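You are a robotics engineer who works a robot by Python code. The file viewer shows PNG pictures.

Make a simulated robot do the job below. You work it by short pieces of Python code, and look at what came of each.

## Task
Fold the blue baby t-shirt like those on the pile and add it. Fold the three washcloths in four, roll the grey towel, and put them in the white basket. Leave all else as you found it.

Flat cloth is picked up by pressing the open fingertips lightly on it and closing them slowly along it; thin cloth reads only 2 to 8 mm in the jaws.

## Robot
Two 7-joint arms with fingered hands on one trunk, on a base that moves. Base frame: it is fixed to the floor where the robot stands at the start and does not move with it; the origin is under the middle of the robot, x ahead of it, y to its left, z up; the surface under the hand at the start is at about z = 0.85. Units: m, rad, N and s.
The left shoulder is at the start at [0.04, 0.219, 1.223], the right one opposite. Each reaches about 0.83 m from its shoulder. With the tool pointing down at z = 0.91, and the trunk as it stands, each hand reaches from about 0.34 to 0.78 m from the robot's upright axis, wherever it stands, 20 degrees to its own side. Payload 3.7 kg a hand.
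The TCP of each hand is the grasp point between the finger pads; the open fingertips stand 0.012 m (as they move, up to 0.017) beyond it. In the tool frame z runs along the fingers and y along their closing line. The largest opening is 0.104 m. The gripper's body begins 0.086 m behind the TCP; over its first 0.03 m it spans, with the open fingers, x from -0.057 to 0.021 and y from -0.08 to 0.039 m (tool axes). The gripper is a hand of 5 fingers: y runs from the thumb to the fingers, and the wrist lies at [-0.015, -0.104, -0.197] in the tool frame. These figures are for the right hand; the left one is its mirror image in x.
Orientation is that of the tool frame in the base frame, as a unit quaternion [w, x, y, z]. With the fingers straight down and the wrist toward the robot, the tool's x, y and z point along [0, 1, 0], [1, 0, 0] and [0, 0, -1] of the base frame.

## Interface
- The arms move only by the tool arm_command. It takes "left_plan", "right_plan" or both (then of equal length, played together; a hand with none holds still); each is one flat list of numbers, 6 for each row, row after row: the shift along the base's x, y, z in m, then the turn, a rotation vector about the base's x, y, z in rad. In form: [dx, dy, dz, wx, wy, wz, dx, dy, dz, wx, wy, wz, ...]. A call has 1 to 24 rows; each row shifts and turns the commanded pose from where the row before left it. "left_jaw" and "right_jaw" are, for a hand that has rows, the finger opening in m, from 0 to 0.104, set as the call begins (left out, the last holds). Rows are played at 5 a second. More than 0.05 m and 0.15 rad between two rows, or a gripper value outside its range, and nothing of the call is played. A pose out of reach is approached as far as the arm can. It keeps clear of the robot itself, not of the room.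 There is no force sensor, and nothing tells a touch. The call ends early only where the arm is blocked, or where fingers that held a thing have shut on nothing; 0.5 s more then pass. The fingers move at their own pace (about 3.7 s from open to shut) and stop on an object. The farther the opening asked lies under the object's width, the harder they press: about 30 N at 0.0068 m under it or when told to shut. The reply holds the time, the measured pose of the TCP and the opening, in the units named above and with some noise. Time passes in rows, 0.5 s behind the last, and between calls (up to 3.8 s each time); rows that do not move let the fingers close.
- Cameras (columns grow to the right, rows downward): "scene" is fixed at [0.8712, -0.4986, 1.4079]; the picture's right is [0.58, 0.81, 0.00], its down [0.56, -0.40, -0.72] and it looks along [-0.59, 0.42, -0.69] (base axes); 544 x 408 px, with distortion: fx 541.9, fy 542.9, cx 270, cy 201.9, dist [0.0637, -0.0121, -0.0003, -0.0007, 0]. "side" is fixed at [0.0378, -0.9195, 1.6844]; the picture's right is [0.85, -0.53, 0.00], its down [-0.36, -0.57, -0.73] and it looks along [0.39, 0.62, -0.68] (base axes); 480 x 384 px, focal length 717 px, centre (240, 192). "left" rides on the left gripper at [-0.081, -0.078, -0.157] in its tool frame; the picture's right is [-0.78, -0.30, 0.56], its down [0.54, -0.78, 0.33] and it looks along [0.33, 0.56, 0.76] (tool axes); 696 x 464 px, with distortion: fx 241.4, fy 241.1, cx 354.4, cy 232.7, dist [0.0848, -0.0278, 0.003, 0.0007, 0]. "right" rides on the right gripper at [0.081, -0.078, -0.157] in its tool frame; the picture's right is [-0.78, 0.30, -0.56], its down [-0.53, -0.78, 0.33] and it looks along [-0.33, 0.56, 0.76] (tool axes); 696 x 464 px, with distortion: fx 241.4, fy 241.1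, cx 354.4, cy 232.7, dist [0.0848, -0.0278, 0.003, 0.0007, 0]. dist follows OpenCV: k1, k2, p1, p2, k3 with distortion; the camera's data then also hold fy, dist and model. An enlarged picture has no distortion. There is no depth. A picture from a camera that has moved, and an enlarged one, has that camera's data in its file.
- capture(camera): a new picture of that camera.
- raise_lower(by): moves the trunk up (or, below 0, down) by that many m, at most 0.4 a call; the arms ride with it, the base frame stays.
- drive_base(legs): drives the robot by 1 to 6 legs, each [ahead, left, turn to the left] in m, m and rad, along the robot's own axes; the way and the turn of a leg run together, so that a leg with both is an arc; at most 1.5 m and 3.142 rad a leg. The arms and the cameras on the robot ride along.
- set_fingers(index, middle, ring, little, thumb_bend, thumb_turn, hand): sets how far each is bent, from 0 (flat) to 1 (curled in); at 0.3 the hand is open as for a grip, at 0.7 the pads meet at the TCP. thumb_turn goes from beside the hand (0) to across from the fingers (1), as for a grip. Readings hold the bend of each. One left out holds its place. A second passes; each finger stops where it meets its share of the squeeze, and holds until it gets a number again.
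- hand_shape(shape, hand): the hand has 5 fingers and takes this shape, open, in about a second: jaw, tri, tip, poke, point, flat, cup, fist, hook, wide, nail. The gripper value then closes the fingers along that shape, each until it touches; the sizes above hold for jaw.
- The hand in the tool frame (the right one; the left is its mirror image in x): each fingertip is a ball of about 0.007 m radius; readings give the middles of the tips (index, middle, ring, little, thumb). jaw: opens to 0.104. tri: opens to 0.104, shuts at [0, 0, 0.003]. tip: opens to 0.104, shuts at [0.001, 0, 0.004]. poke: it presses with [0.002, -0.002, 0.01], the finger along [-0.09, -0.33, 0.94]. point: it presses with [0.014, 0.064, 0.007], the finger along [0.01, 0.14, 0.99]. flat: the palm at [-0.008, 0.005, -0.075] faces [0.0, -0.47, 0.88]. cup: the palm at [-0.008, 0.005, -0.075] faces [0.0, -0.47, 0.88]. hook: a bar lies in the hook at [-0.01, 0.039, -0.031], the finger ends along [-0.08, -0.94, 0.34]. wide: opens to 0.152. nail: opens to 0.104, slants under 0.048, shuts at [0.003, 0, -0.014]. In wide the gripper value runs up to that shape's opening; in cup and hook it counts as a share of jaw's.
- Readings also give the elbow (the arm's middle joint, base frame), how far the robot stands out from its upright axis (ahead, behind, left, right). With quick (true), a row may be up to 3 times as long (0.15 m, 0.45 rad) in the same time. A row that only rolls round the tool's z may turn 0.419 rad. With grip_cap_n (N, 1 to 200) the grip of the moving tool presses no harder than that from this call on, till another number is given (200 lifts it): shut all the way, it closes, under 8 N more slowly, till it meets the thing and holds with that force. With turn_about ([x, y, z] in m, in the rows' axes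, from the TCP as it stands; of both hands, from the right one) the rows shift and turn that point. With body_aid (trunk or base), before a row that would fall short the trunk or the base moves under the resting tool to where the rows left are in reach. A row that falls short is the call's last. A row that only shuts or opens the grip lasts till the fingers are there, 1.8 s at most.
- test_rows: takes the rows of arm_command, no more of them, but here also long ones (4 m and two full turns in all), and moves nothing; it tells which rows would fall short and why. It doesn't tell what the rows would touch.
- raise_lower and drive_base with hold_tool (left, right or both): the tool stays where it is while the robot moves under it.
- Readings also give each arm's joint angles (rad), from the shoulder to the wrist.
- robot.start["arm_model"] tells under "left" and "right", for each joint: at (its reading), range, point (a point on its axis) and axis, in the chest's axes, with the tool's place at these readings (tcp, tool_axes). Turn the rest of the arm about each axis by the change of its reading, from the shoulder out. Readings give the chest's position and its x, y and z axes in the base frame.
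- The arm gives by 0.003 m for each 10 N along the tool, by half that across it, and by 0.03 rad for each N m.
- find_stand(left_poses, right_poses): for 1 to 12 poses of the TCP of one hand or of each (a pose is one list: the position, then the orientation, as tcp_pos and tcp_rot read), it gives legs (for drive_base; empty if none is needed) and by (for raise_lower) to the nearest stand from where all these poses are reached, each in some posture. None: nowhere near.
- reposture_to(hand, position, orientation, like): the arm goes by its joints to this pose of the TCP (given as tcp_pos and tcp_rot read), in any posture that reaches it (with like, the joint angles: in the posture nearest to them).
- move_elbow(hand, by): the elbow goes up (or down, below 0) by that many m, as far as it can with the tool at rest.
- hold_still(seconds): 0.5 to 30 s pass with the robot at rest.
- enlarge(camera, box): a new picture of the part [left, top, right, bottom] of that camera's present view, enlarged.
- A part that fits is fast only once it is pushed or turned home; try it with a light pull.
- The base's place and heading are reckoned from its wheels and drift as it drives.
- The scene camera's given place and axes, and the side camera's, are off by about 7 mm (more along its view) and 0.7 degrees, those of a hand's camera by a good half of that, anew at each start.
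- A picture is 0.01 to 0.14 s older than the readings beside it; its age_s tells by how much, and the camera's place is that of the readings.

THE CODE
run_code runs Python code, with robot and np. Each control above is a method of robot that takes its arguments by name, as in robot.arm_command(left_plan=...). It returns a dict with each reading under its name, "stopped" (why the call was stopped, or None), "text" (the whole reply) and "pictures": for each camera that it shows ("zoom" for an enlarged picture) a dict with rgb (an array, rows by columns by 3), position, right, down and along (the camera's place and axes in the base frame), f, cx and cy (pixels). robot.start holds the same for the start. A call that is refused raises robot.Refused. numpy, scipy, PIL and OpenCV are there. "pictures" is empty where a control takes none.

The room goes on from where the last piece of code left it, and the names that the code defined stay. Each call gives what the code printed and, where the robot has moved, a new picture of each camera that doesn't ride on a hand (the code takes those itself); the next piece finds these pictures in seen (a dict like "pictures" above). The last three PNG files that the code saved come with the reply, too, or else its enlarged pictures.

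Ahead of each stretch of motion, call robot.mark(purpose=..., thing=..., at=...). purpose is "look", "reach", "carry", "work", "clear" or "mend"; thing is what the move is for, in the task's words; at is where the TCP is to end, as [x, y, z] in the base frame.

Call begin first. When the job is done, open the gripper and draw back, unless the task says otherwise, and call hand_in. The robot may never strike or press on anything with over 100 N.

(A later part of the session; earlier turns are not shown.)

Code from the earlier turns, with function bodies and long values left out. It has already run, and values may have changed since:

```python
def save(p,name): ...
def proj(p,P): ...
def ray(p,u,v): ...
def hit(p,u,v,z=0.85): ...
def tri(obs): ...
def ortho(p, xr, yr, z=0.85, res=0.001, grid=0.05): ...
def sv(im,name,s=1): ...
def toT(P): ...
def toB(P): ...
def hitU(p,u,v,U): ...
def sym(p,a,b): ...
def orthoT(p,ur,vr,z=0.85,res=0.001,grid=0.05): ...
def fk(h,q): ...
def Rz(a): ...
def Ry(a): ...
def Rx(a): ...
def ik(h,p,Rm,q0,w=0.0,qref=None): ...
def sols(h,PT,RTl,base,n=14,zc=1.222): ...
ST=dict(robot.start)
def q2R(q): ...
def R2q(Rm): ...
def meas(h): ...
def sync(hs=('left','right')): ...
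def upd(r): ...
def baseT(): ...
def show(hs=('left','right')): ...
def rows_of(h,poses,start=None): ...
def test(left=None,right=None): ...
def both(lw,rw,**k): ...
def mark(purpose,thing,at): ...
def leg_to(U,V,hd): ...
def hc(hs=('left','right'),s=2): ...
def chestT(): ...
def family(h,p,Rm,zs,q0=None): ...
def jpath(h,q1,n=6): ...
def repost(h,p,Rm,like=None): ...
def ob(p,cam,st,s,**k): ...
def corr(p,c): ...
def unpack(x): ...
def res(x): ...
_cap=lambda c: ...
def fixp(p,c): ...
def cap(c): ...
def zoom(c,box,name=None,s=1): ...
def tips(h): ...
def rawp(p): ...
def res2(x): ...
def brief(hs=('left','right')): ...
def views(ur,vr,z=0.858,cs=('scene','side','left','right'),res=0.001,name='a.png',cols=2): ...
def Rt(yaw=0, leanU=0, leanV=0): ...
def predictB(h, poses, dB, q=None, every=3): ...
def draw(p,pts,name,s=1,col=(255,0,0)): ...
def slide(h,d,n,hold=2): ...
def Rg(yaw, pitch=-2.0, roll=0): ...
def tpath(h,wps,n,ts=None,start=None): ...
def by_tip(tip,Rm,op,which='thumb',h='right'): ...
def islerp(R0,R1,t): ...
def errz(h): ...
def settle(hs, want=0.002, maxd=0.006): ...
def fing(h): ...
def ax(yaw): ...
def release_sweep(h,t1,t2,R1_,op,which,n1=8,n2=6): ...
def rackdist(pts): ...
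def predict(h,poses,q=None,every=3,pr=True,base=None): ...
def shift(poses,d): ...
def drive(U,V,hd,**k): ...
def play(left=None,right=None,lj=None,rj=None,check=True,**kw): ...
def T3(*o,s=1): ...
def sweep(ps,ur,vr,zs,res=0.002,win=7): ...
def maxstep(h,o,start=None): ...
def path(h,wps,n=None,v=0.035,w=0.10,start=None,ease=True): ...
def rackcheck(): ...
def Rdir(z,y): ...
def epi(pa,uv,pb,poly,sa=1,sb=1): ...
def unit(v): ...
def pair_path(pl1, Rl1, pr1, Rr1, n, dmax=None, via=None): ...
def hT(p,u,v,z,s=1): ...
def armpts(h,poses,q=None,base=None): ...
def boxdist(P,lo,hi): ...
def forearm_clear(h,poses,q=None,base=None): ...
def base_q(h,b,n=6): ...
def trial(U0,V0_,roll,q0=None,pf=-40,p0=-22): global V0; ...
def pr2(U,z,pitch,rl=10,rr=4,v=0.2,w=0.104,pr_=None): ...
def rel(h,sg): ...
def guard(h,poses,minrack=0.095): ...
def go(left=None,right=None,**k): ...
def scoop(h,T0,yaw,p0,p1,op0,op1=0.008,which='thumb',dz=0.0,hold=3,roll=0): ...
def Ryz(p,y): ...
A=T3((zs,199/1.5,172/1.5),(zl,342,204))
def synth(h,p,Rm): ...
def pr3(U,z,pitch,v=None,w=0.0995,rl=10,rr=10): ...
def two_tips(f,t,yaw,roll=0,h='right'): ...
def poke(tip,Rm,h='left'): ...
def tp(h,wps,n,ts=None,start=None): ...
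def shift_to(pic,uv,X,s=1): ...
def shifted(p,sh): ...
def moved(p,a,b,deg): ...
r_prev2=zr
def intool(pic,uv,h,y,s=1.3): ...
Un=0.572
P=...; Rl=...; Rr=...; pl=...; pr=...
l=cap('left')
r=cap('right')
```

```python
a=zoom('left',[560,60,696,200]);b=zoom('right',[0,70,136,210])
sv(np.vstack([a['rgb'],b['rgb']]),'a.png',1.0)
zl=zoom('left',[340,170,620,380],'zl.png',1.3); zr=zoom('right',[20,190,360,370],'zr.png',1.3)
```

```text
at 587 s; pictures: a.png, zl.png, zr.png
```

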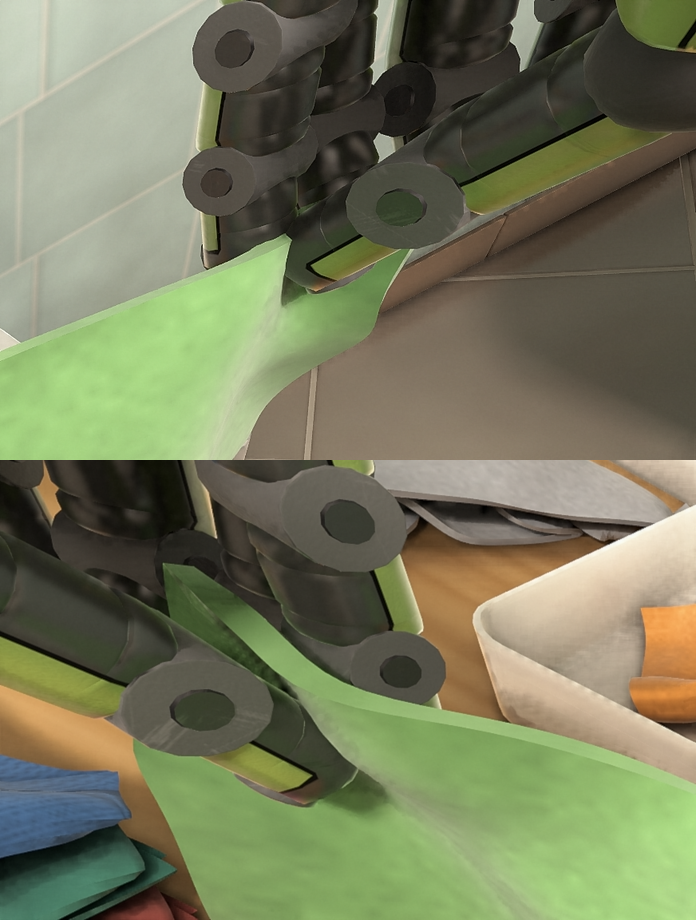

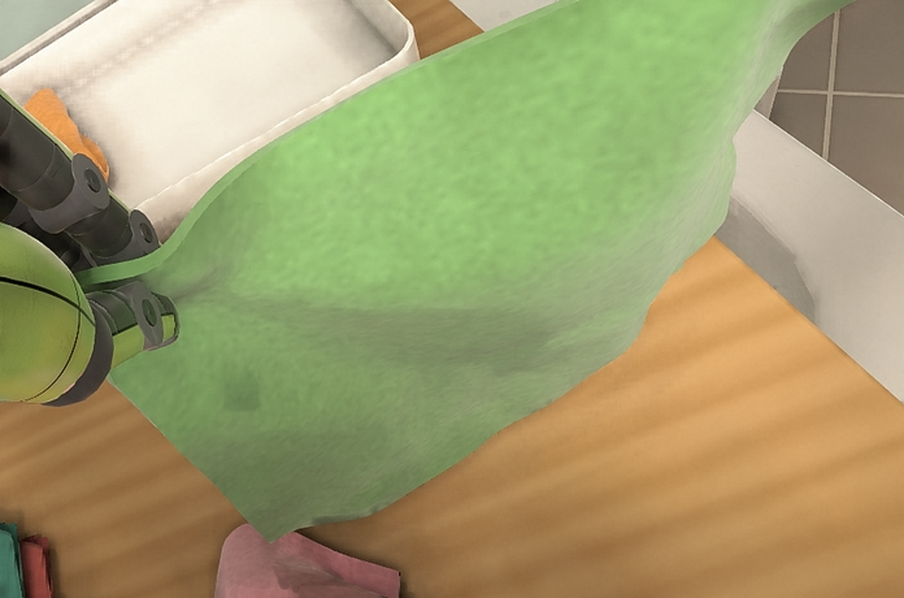

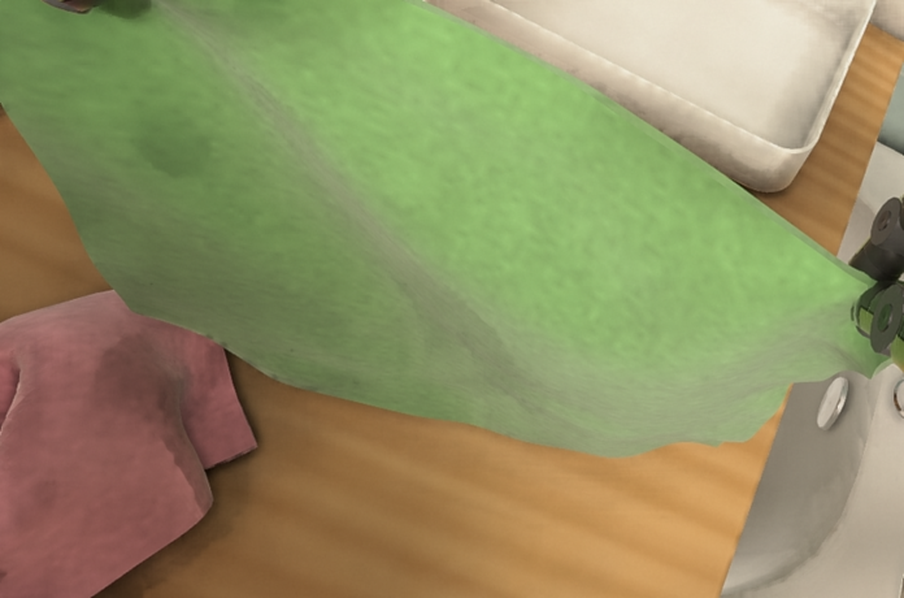

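```python
edge=[(0,100),(50,175),(90,260),(130,312),(210,335),(290,385),(400,410),(500,435),(620,457),(690,443),(745,442),(790,385)]
for uv in [(272,541),(370,515),(500,430),(628,347),(648,305),(725,220)]:
    X=epi(zl,uv,zr,edge,1.3,1.3);print('   ',uv,(proj(zr,toB(X))*1.3).round())
T3((zl,272,541),(zr,130,312),s=1.3)
T3((zl,400,572),(zr,257,447),s=1.3)
```

```text
[ 0.374 -0.502  1.59 ] 0.0
    (272, 541) [nan nan]
[ 0.521 -0.403  0.937] 0.0
    (370, 515) [255. 363.]
[ 0.495 -0.456  1.084] 0.0
    (500, 430) [245. 357.]
[ 0.568 -0.56   0.841] 0.0
    (628, 347) [638. 453.]
[ 0.48  -0.474  1.173] 0.0
    (648, 305) [114. 291.]
[ 0.575 -0.602  0.931] 0.0
    (725, 220) [752. 433.]
[ 0.523 -0.36   0.945] [0.0025, 0.0025]
[ 0.508 -0.397  0.85 ] [0.0027, 0.0027]
at 587 s; pictures: none, as the robot has not moved
```

```python
pts=[]
for uv in [(272,541),(628,347),(725,220)]:
    for z in (0.87,0.89,0.91,0.93,0.95):
        X=hT(zl,*uv,z,1.3);pts.append(X);print(uv,X.round(3),(proj(zr,toB(X))*1.3).round())
draw(zr,pts,'zr.png',1.3)
```

```text
(272, 541) [ 0.543 -0.343  0.87 ] [195. 314.]
(272, 541) [ 0.538 -0.347  0.89 ] [182. 311.]
(272, 541) [ 0.534 -0.352  0.91 ] [168. 307.]
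(272, 541) [ 0.529 -0.356  0.93 ] [152. 303.]
(272, 541) [ 0.524 -0.36   0.95 ] [134. 298.]
(628, 347) [ 0.56  -0.552  0.87 ] [626. 450.]
(628, 347) [ 0.554 -0.547  0.89 ] [617. 448.]
(628, 347) [ 0.549 -0.541  0.91 ] [607. 446.]
(628, 347) [ 0.543 -0.536  0.93 ] [596. 443.]
(628, 347) [ 0.538 -0.53   0.95 ] [583. 439.]
(725, 220) [ 0.597 -0.631  0.87 ] [778. 441.]
(725, 220) [ 0.59  -0.622  0.89 ] [770. 439.]
(725, 220) [ 0.582 -0.612  0.91 ] [762. 436.]
(725, 220) [ 0.575 -0.603  0.93 ] [753. 434.]
(725, 220) [ 0.568 -0.594  0.95 ] [742. 431.]
at 587 s; pictures: zr.png
```

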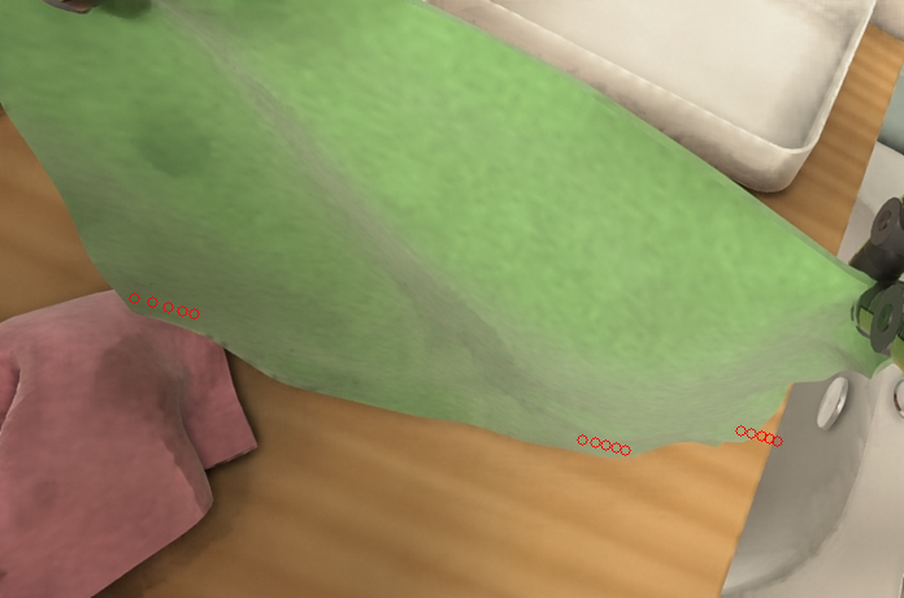

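```python
sv(np.hstack([orthoT(l,(0.35,0.8),(-0.65,-0.2),z=0.865),orthoT(r,(0.35,0.8),(-0.65,-0.2),z=0.865)]),'a.png',1.2)
sv(orthoT(r_prev2,(0.35,0.8),(-0.65,-0.2),z=0.865),'b.png',1.2)
```

```text
at 587 s; pictures: a.png, b.png
```

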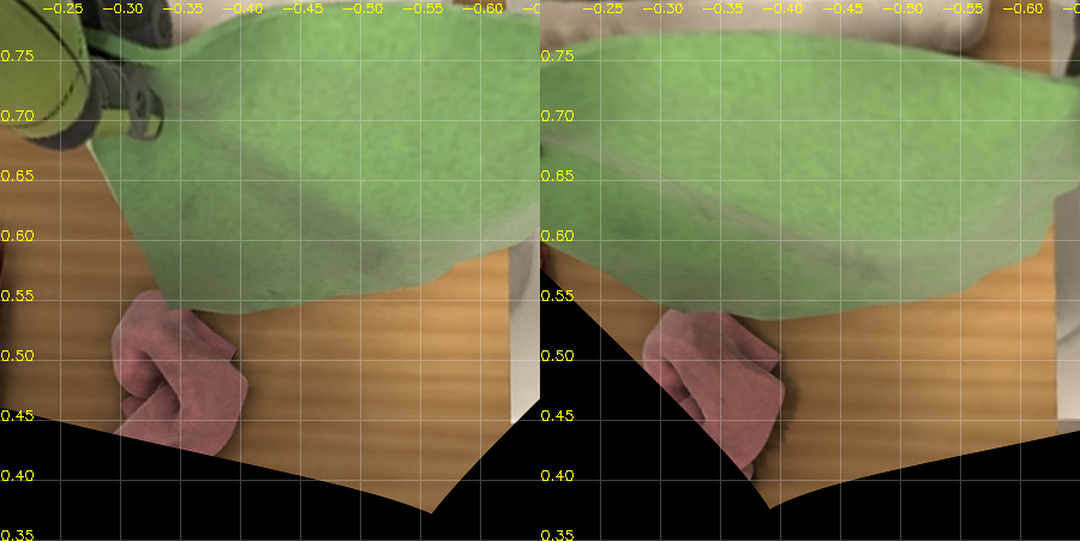

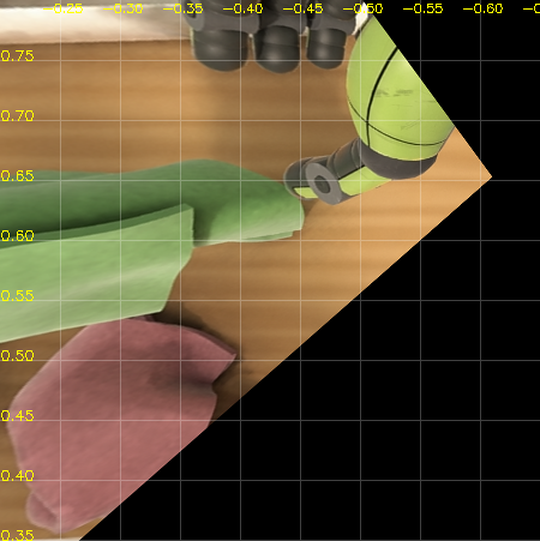

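```python
Un=0.585;V0=-0.486
def wp(U,z,pt,dU,dz,w=0.1035):
    (a,Ra),(b,Rb)=pr3(U,z,pt,w=w);return (a,Ra),(b+np.array([dU,0,dz]),Rb)
W=[wp(0.575,1.112,-12,-0.006,0.016),wp(0.585,1.095,-15,-0.005,0.016),wp(Un+0.02,1.078,-16,-0.003,0.016),wp(Un+0.066,1.045,-18,0,0.016),wp(Un+0.118,0.997,-22,0,0.016)]
P=dict(left=tp('left',[w[0] for w in W],14),right=tp('right',[w[1] for w in W],14))
print(len(P['left']),len(P['right']))
go(**P); brief()
l=cap('left'); r=cap('right')
sv(l['rgb'],'l.png',1.5); sv(r['rgb'],'r.png',1.5)
sv(np.hstack([orthoT(l,(0.45,0.8),(-0.68,-0.3),z=0.86),orthoT(r,(0.45,0.8),(-0.68,-0.3),z=0.86)]),'a.png',1.4)
```

```text
14 14
left rack 0.490 pile 0.218 board 0.283 end elb [ 0.48 -0.05  1.16] q [ 1.35  0.54 -1.61  1.97  0.29 -1.28  1.67]
right rack 0.928 pile 0.492 board 0.299 end elb [ 0.38 -0.89  1.16] q [ 1.22  0.99 -1.41  2.08  0.39 -1.    1.41]
left cmd [0.703, -0.3825, 0.997] err [-1.  -0.1  1. ] rot [ 0.  -0.1  0.2] open 0.0 tipz [0.9958, 0.9924, 0.9925, 1.0029, 0.9937] [0.66, 0.7, 0.72, 0.72, 0.7, 1.0]
right cmd [0.707, -0.5895, 1.013] err [ 0.2 -1.7  0.6] rot [ 0.1  0.  -0.1] open 0.0 tipz [1.0138, 1.01, 1.0096, 1.0184, 1.012] [0.69, 0.7, 0.72, 0.72, 0.71, 1.0]
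at 591 s; pictures: scene, side, l.png, r.png, a.png
```

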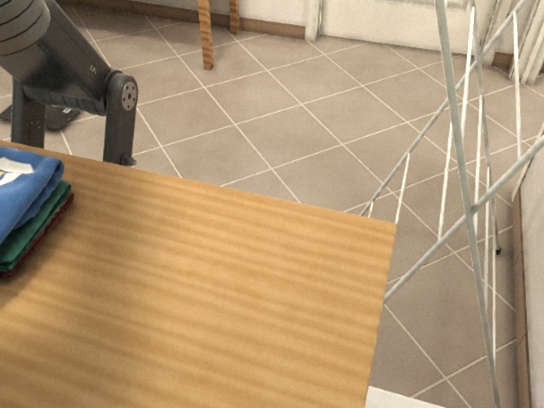

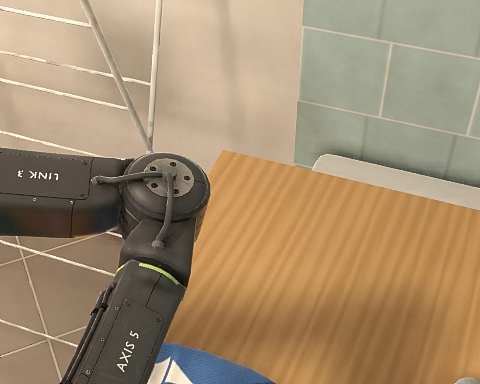

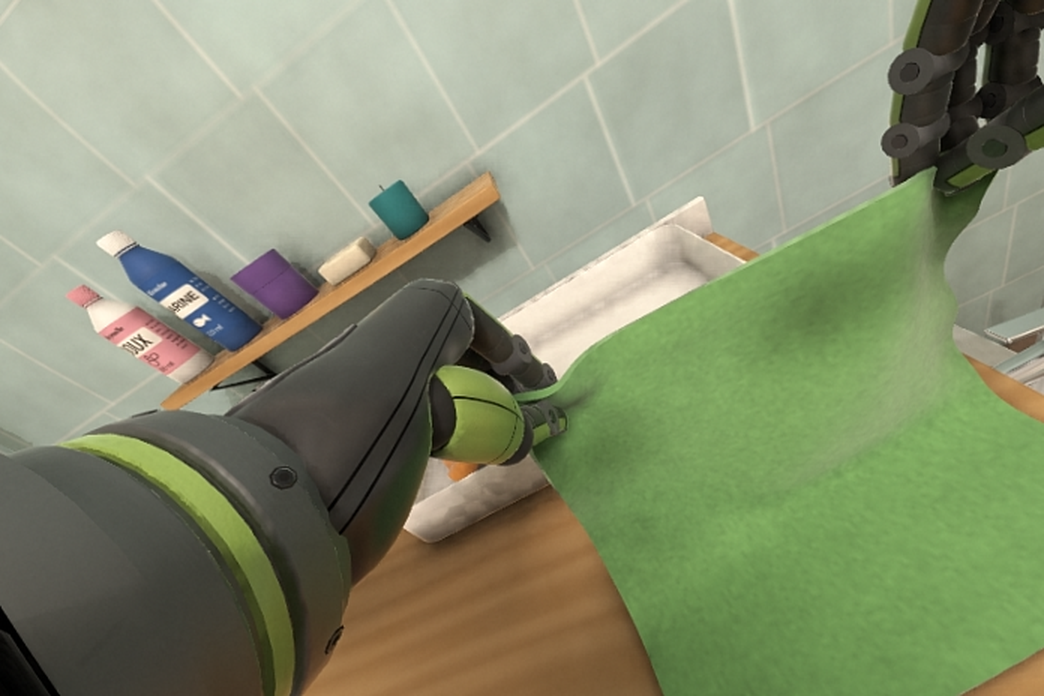

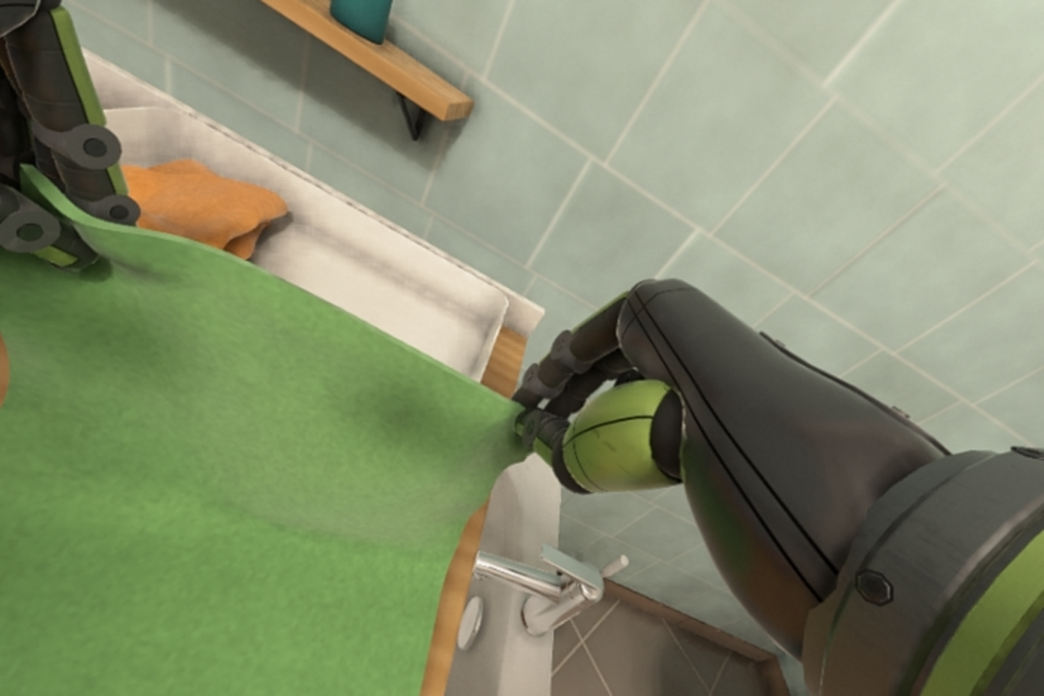

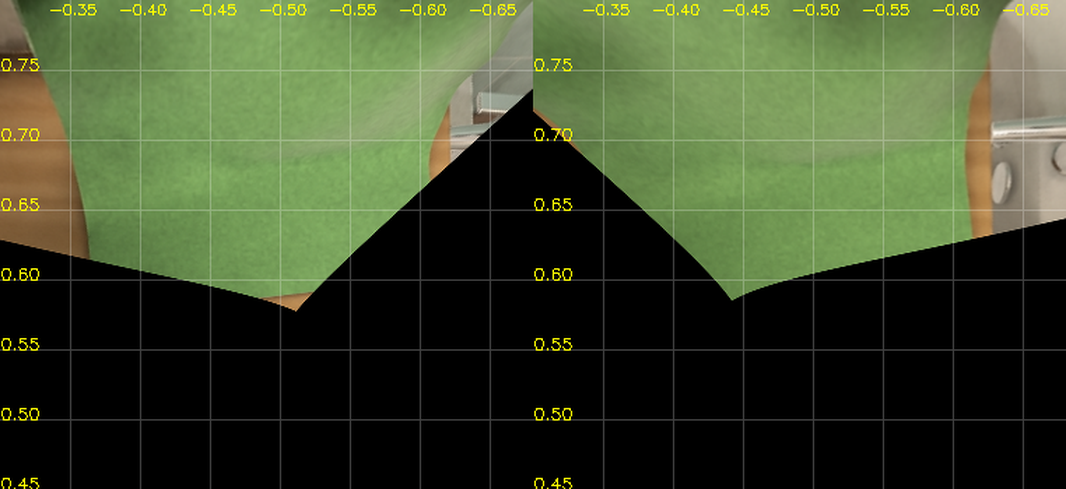

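```python
Un=0.589;V0=-0.488
W=[wp(Un+0.123,0.958,-26,-0.003,0.015),wp(Un+0.095,0.942,-30,-0.010,0.012),wp(Un+0.055,0.914,-34,-0.014,0.006)]
P=dict(left=tp('left',[w[0] for w in W],9),right=tp('right',[w[1] for w in W],9))
go(**P); brief()
l=cap('left'); r=cap('right')
sv(l['rgb'],'l.png',1.5); sv(r['rgb'],'r.png',1.5)
sv(np.hstack([orthoT(l,(0.5,0.8),(-0.68,-0.3),z=0.859),orthoT(r,(0.5,0.8),(-0.68,-0.3),z=0.859)]),'a.png',1.4)
```

```text
left rack 0.500 pile 0.117 board 0.161 end elb [ 0.45 -0.05  1.08] q [ 1.08  0.53 -1.8   2.04 -0.31 -1.42  1.88]
right rack 0.928 pile 0.450 board 0.168 end elb [ 0.33 -0.9   1.1 ] q [ 0.77  1.06 -1.46  2.21 -0.44 -1.02  1.81]
left cmd [0.644, -0.3845, 0.914] err [-0.5  0.6  1.6] rot [ 0.2 -0.1  0.3] open 0.0 tipz [0.9161, 0.9114, 0.9104, 0.9206, 0.9105] [0.65, 0.7, 0.72, 0.72, 0.7, 1.0]
right cmd [0.634, -0.5915, 0.92] err [-0.2 -1.6  0.8] rot [ 0.1 -0.  -0.1] open 0.0 tipz [0.9227, 0.9188, 0.9176, 0.9258, 0.9189] [0.69, 0.7, 0.72, 0.72, 0.71, 1.0]
at 594 s; pictures: scene, side, l.png, r.png, a.png
```

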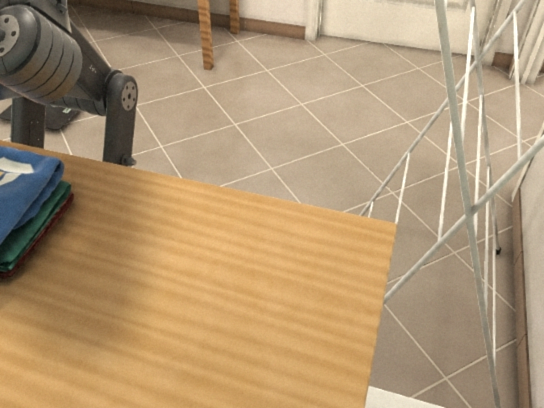

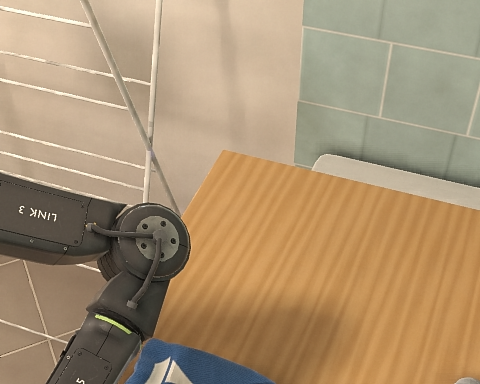

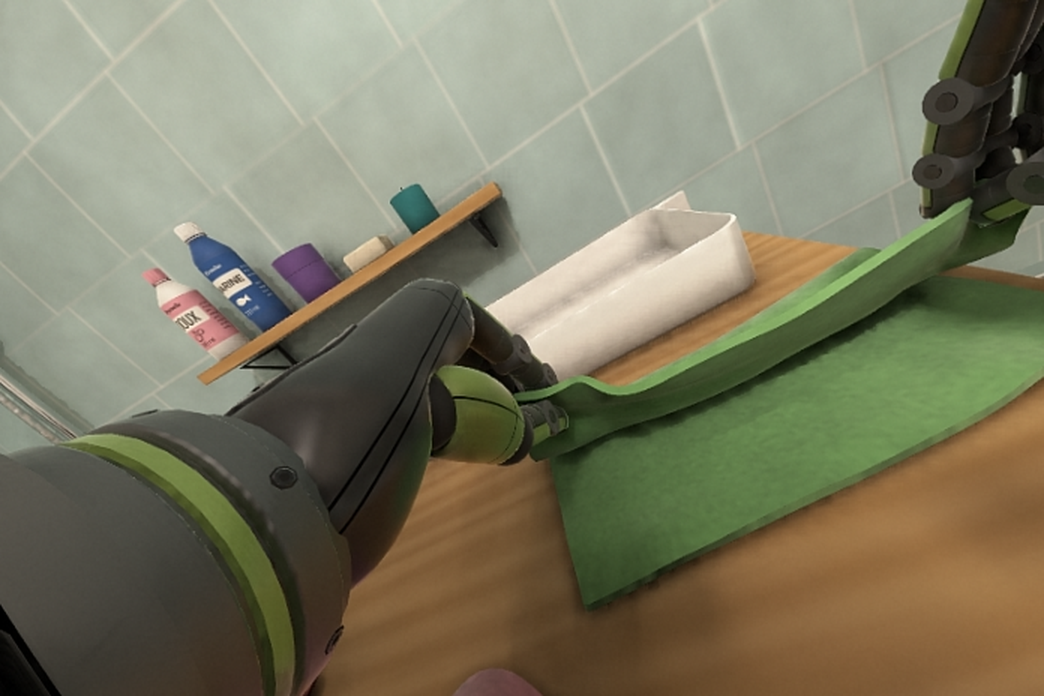

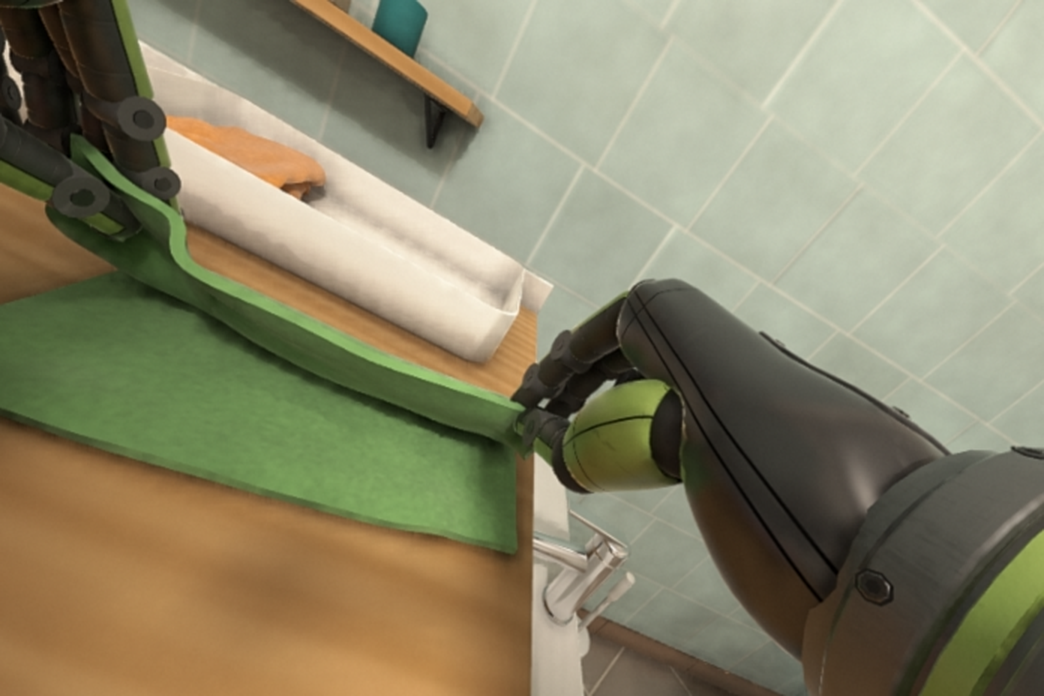

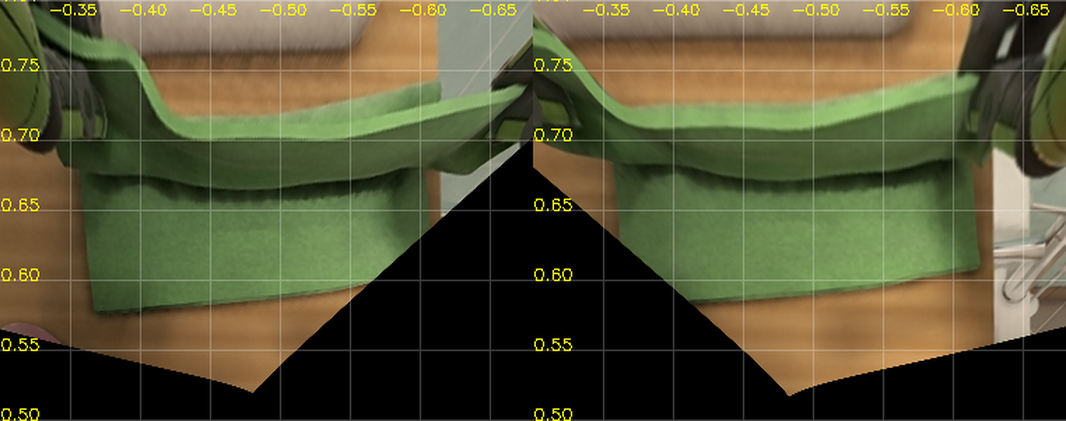

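```python
WL=[([0.622,-0.386,0.896],Rg(3,-35,-10)),([0.612,-0.3865,0.882],Rg(5,-36,-10))]
WR=[([0.625,-0.593,0.898],Rg(3,-35,10)),([0.621,-0.5935,0.882],Rg(5,-36,10))]
go(left=tp('left',WL,5),right=tp('right',WR,5)); brief()
l=cap('left'); r=cap('right')
sv(np.vstack([l['rgb'],r['rgb']]),'b.png',1.3)
mark('clear','green washcloth',[0.59,-0.6,0.9])
go(left=rel('left',1),right=rel('right',-1),lj=0.03,rj=0.03); brief()
l=cap('left'); r=cap('right')
sv(np.vstack([l['rgb'],r['rgb']]),'c.png',1.3)
sv(np.hstack([orthoT(l,(0.5,0.8),(-0.68,-0.3),z=0.862),orthoT(r,(0.5,0.8),(-0.68,-0.3),z=0.862)]),'a.png',1.4)
```

```text
left rack 0.507 pile 0.087 board 0.123 end elb [ 0.43 -0.07  1.05] q [ 0.94  0.46 -1.83  2.   -0.47 -1.58  1.93]
right rack 0.928 pile 0.453 board 0.127 end elb [ 0.31 -0.9   1.09] q [ 0.68  1.07 -1.5   2.11 -0.69 -0.89  1.97]
left cmd [0.612, -0.3865, 0.882] err [-1.1 -0.1  1.6] rot [ 0.2 -0.   0.1] open 0.0 tipz [0.8845, 0.8796, 0.8784, 0.8886, 0.8784] [0.65, 0.7, 0.72, 0.72, 0.7, 1.0]
right cmd [0.621, -0.5935, 0.882] err [-0.4 -1.9  0.3] rot [ 0.1  0.2 -0.1] open 0.0 tipz [0.8844, 0.8806, 0.8792, 0.8873, 0.8803] [0.69, 0.7, 0.72, 0.72, 0.71, 1.0]
left rack 0.511 pile 0.089 board 0.124 end elb [ 0.43 -0.06  1.05] q [ 0.95  0.48 -1.87  2.14 -0.48 -1.69  1.9 ]
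right rack 0.929 pile 0.462 board 0.128 end elb [ 0.29 -0.92  1.11] q [ 0.64  1.16 -1.5   2.23 -0.7  -0.93  1.95]
left cmd [0.582, -0.3785, 0.9] err [-1.   0.6  1.1] rot [ 0.2 -0.1 -0.1] open 0.0306 tipz [0.912, 0.9093, 0.9102, 0.9187, 0.8845] [0.58, 0.58, 0.59, 0.59, 0.58, 1.0]
right cmd [0.591, -0.6015, 0.9] err [-0.3 -1.8  0.8] rot [ 0.1  0.3 -0.3] open 0.0306 tipz [0.9111, 0.9102, 0.9107, 0.9189, 0.8848] [0.59, 0.58, 0.59, 0.58, 0.58, 1.0]
at 598 s; pictures: scene, side, b.png, c.png, a.png
```

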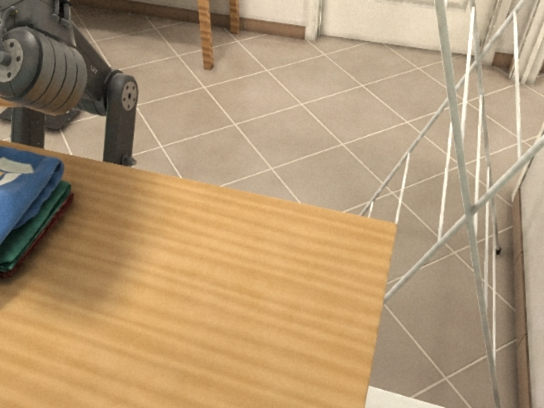

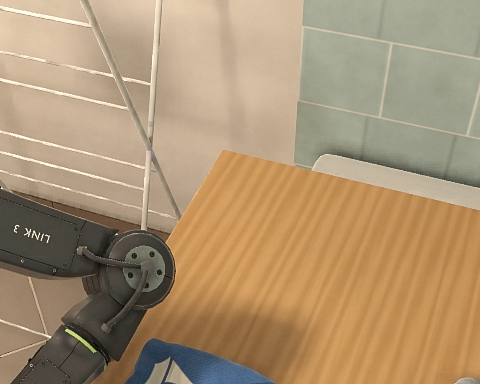

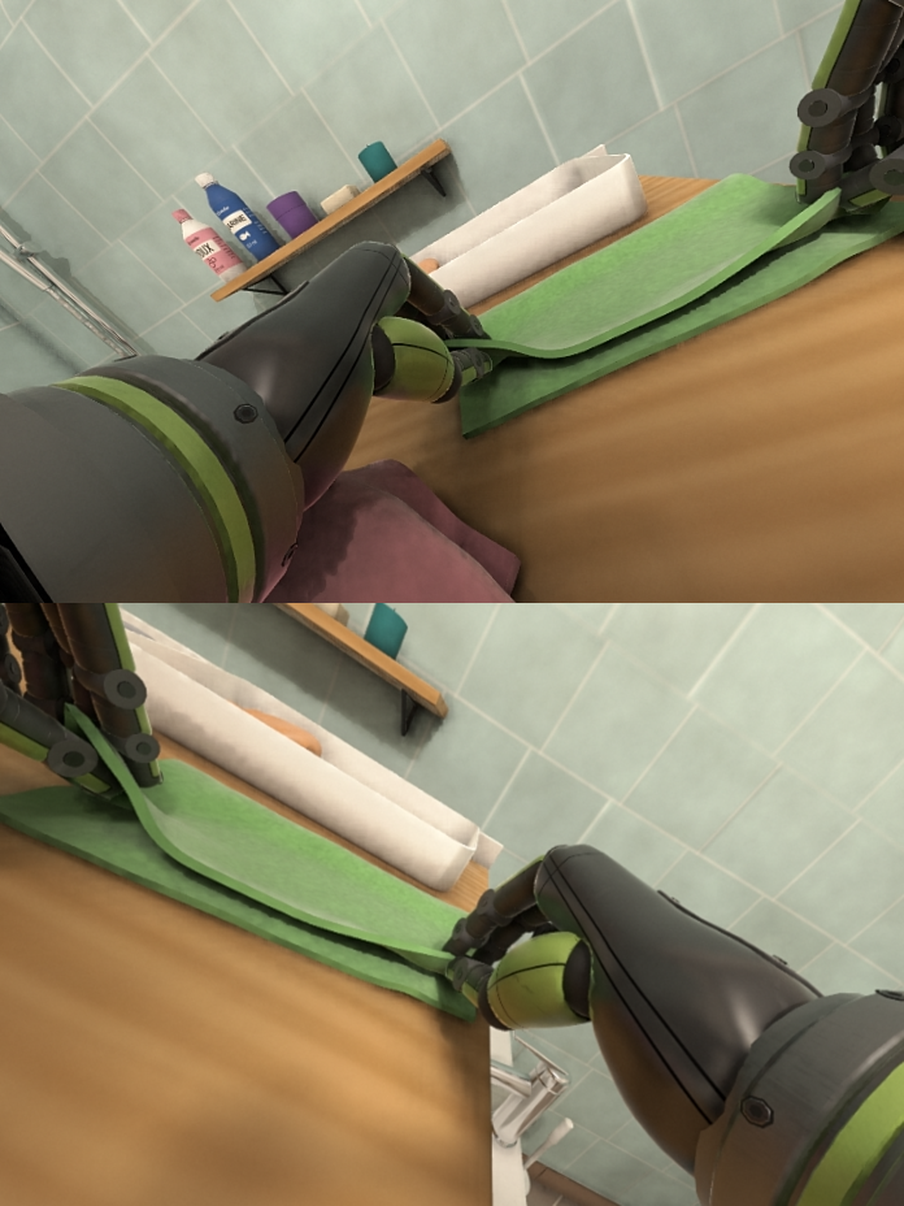

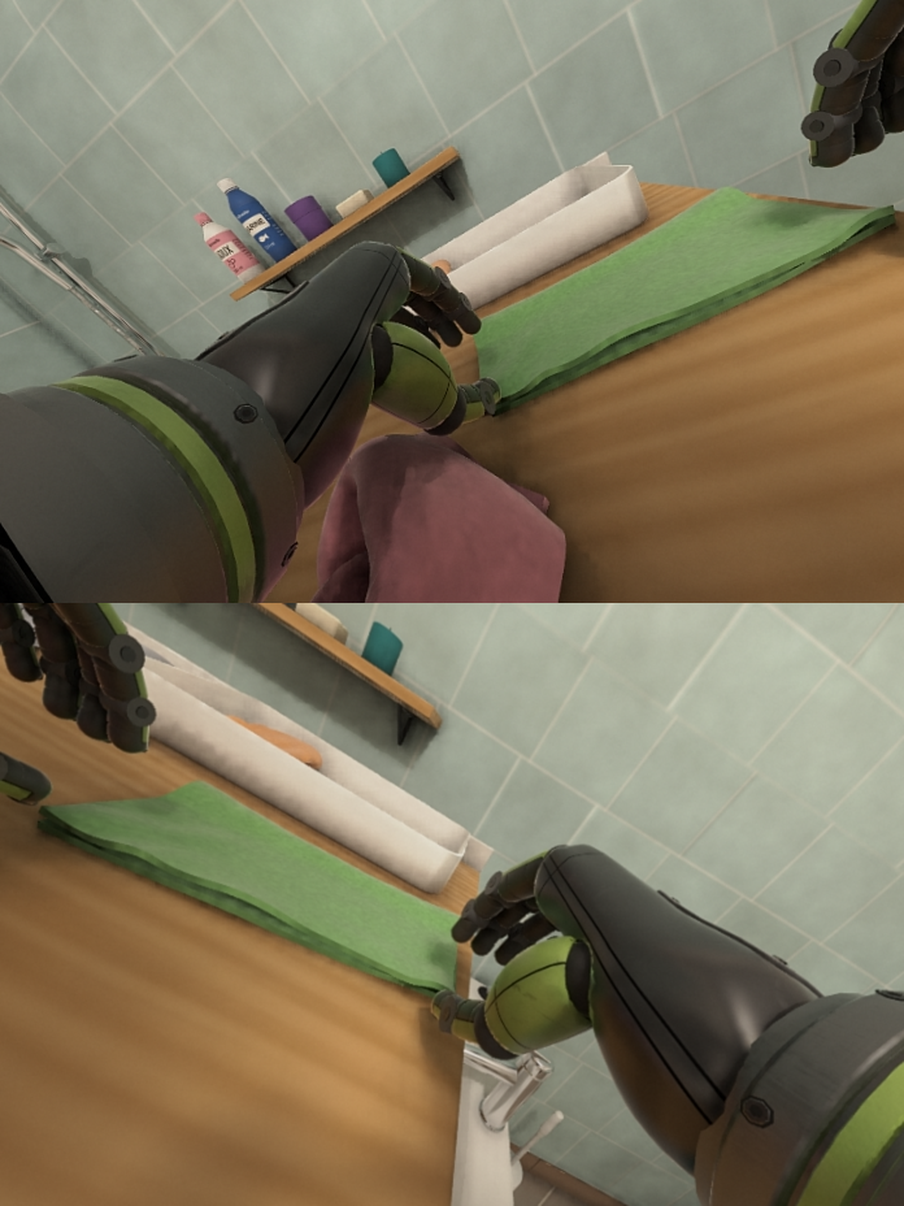

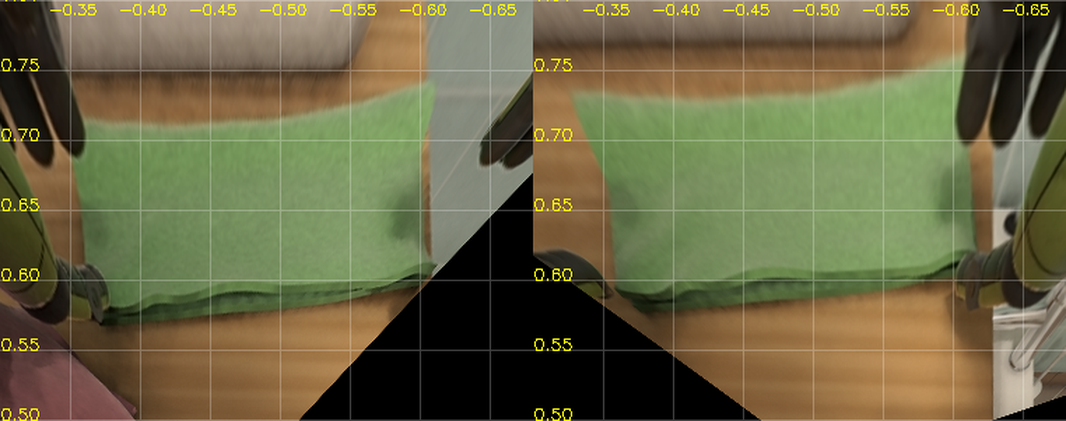

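```python
print(ST['stands out'],ST['trunk travel left (down, up)'],ST['robot x, y, heading'],ST['chest position'])
YW=-83.5
e_=ax(YW)  # outward along the strip
nrm=np.array([-e_[1],e_[0],0]) # toward the crease
Cn=np.array([0.602,-0.615,0])  # near right corner, left arm's reckoning
T0=Cn+0.035*nrm-0.032*e_+[0,0,0.8675]
p0,R0=by_tip(T0,Rg(YW,6.5),0.032,'thumb','left')
LW=[([0.585,-0.40,0.94],Rg(-10,-25,-8)),([0.62,-0.52,0.945],Rg(-60,-3,-3)),(p0+[0,0,0.03],R0)]
RW=[([0.575,-0.66,0.95],Rg(15,-28,8)),([0.55,-0.76,0.99],Rg(40,-22,5)),([0.55,-0.80,1.0],Rg(55,-18,0))]
P=dict(left=tp('left',LW,16),right=tp('right',RW,16));print(len(P['left']),len(P['right']),p0)
print(test(**P));guard('left',P['left']);guard('right',P['right'])
def S_(s,z,pt,off=0.035): return (Cn+off*nrm-s*e_+[0,0,z],Rg(YW,pt))
arc=[S_(0.04,0.905,5),S_(0.08,0.945,-5),S_(0.13,0.958,-15),S_(0.18,0.94,-22),S_(0.21,0.912,-27),S_(0.222,0.888,-30)]
A=P['left']+tp('left',[(p0,R0)]+arc,20,start=P['left'][-1])
guard('left',A)
```

```text
[0.46, 0.3, 0.42, 0.57] [-0.461, 0.011] [-0.2321, -0.3789, -0.918] [-0.2313, -0.3822, 1.2228]
30 16 [ 0.636 -0.603  0.868]
Traceback (most recent call last):
  File "code238", line 11, in <module>
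    print(test(**P));guard('left',P['left']);guard('right',P['right'])
          ~~~~^^^^^
  File "code9", line 48, in test
    t=robot.test_rows(**a)['text'];return '\n'.join(l for l in t.split('\n') if 'fingertips at the last' not in l)
      ~~~~~~~~~~~~~~~^^^^^
Refused: plan must be a list of 6 to 144 entries
at 598 s; pictures: none, as the robot has not moved
```

```python
LW=[([0.59,-0.41,0.94],Rg(-15,-24,-8)),([0.62,-0.52,0.94],Rg(-55,-6,-3)),(p0+[0,0,0.03],R0)]
Lp=tp('left',LW,14,ts=[0.9,2,3]);n=len(Lp)
P=dict(left=Lp,right=tp('right',RW,n));print(n,len(P['right']))
print(test(**P));guard('left',P['left']);guard('right',P['right'])
def S_(s,z,pt,off=0.035): return (Cn+off*nrm-s*e_+[0,0,z],Rg(YW,pt))
arc=[S_(0.04,0.905,5),S_(0.08,0.945,-5),S_(0.13,0.958,-15),S_(0.18,0.94,-22),S_(0.21,0.912,-27),S_(0.222,0.888,-30)]
A=P['left']+tp('left',[(p0,R0)]+arc,20,start=P['left'][-1])
guard('left',A)
```

```text
20 20
every row is in reach
left rack 0.494 pile 0.106 board 0.152 end elb [ 0.5  -0.27  1.17] q [ 1.42 -0.18 -1.77  0.95  1.75 -0.85 -0.42]
right rack 0.928 pile 0.480 board 0.156 end elb [ 0.19 -0.95  1.26] q [ 0.62  1.72 -0.96  1.79 -0.47  0.79  1.67]
left rack 0.465 pile 0.079 board 0.152 end elb [ 0.4  -0.    1.07] q [ 0.88  0.71 -1.28  1.57  2.18 -0.64 -1.31]
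at 598 s; pictures: scene, side
```

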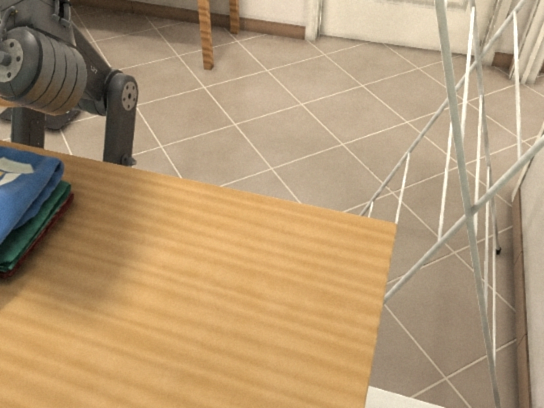

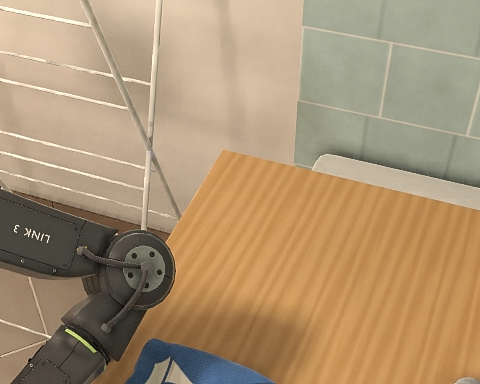

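```python
RW=[([0.585,-0.66,0.95],Rg(12,-26,8)),([0.585,-0.74,0.99],Rg(30,-16,5)),([0.585,-0.775,1.0],Rg(42,-8,0))]
P=dict(left=Lp,right=tp('right',RW,n))
mark('reach','green washcloth',p0)
go(**P,lj=0.032); brief()
l=cap('left'); r=cap('right')
sv(np.vstack([l['rgb'],r['rgb']]),'c.png',1.3)
sv(np.hstack([orthoT(l,(0.5,0.8),(-0.68,-0.3),z=0.862),orthoT(r,(0.5,0.8),(-0.68,-0.3),z=0.862)]),'a.png',1.4)
```

```text
left rack 0.494 pile 0.106 board 0.152 end elb [ 0.5  -0.27  1.17] q [ 1.42 -0.18 -1.77  0.95  1.75 -0.85 -0.42]
right rack 0.928 pile 0.480 board 0.157 end elb [ 0.22 -0.95  1.22] q [ 1.05  1.59 -1.2   1.92  1.96 -0.73 -0.62]
left cmd [0.6358, -0.6028, 0.8978] err [-0.8 -1.2  0.8] rot [-0.1 -0.2  0. ] open 0.0321 tipz [0.8921, 0.8916, 0.8958, 0.9076, 0.8981] [0.58, 0.58, 0.58, 0.58, 0.58, 1.0]
right cmd [0.585, -0.775, 1.0] err [-0.8 -1.6  0.5] rot [ 0.   0.2 -0.1] open 0.0306 tipz [0.9995, 1.0005, 1.0039, 1.0156, 0.9942] [0.59, 0.58, 0.59, 0.58, 0.58, 1.0]
at 602 s; pictures: scene, side, c.png, a.png
```

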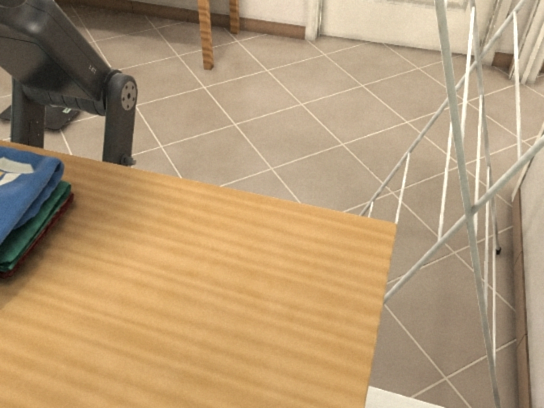

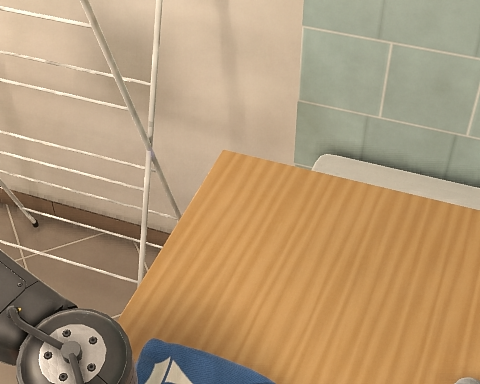

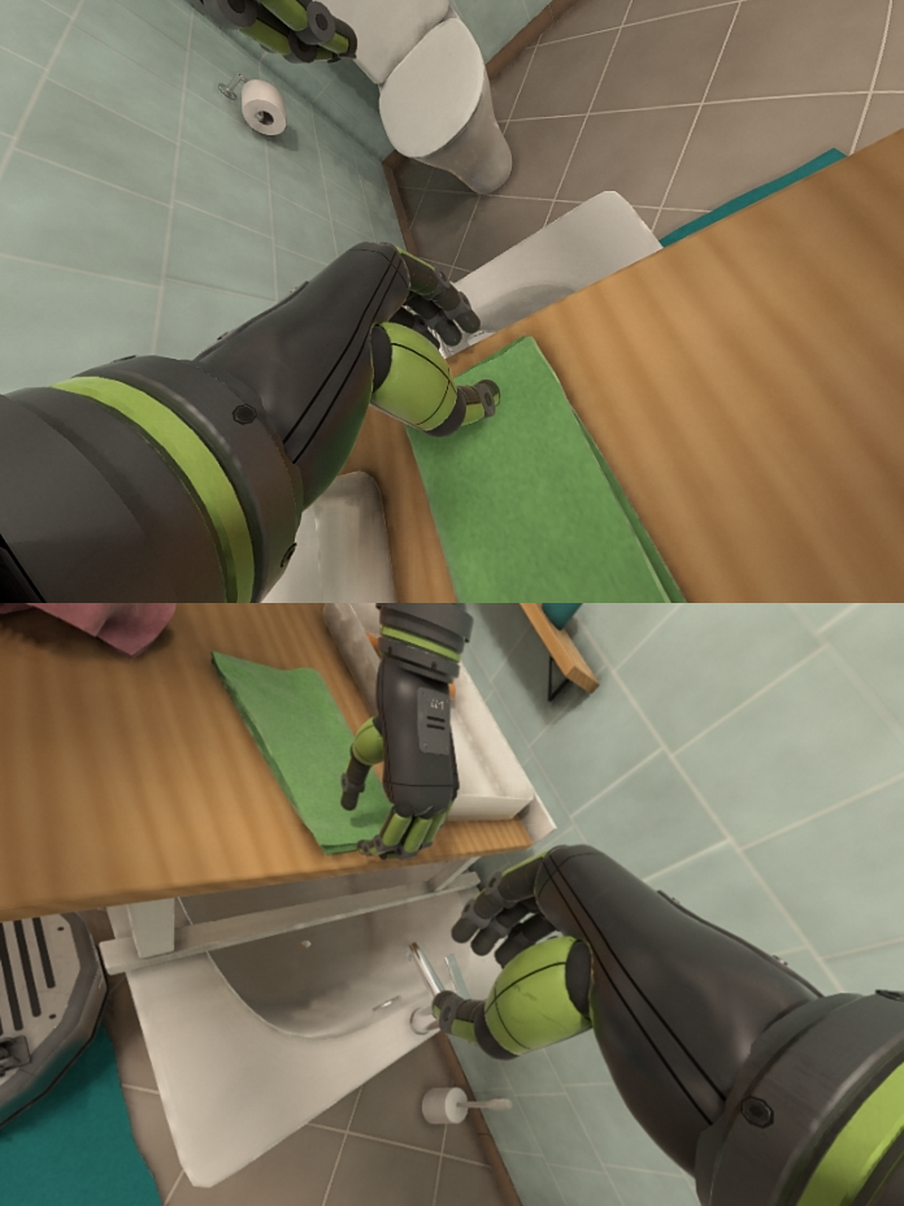

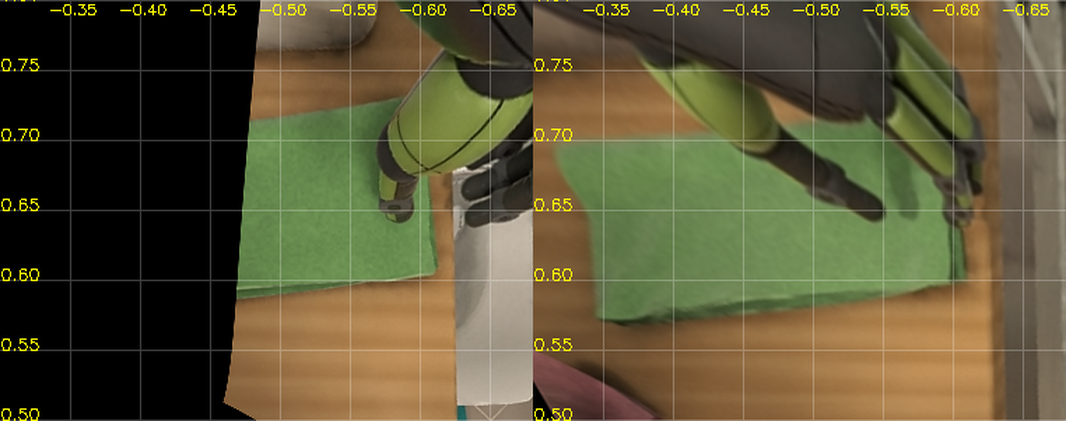

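```python
T0=T0+np.array([0.001,0.002,0])
p0,R0=by_tip(T0,Rg(YW,6.5),0.032,'thumb','left')
play(left=path('left',[(p0,R0)],n=4)); brief(['left'])
play(left=scoop('left',T0,YW,6.5,14,0.032,0.008,dz=0.001,hold=2),lj=0.0); brief(['left'])
zl=zoom('left',[310,220,430,320]); zr=zoom('right',[220,130,350,220])
sv(np.vstack([zl['rgb'],zr['rgb']]),'c.png',1.2)
```

```text
left cmd [0.6368, -0.6008, 0.8678] err [-0.2 -0.8  1. ] rot [ 0.1 -0.2  0.1] open 0.0324 tipz [0.8622, 0.8617, 0.866, 0.8778, 0.8683] [0.58, 0.58, 0.58, 0.58, 0.58, 1.0]
left cmd [0.6355, -0.5891, 0.8686] err [-0.  -0.8  1.2] rot [-0. -0. -0.] open 0.0 tipz [0.8648, 0.866, 0.8698, 0.881, 0.8687] [0.7, 0.71, 0.72, 0.72, 0.7, 1.0]
at 606 s; pictures: scene, side, c.png
```

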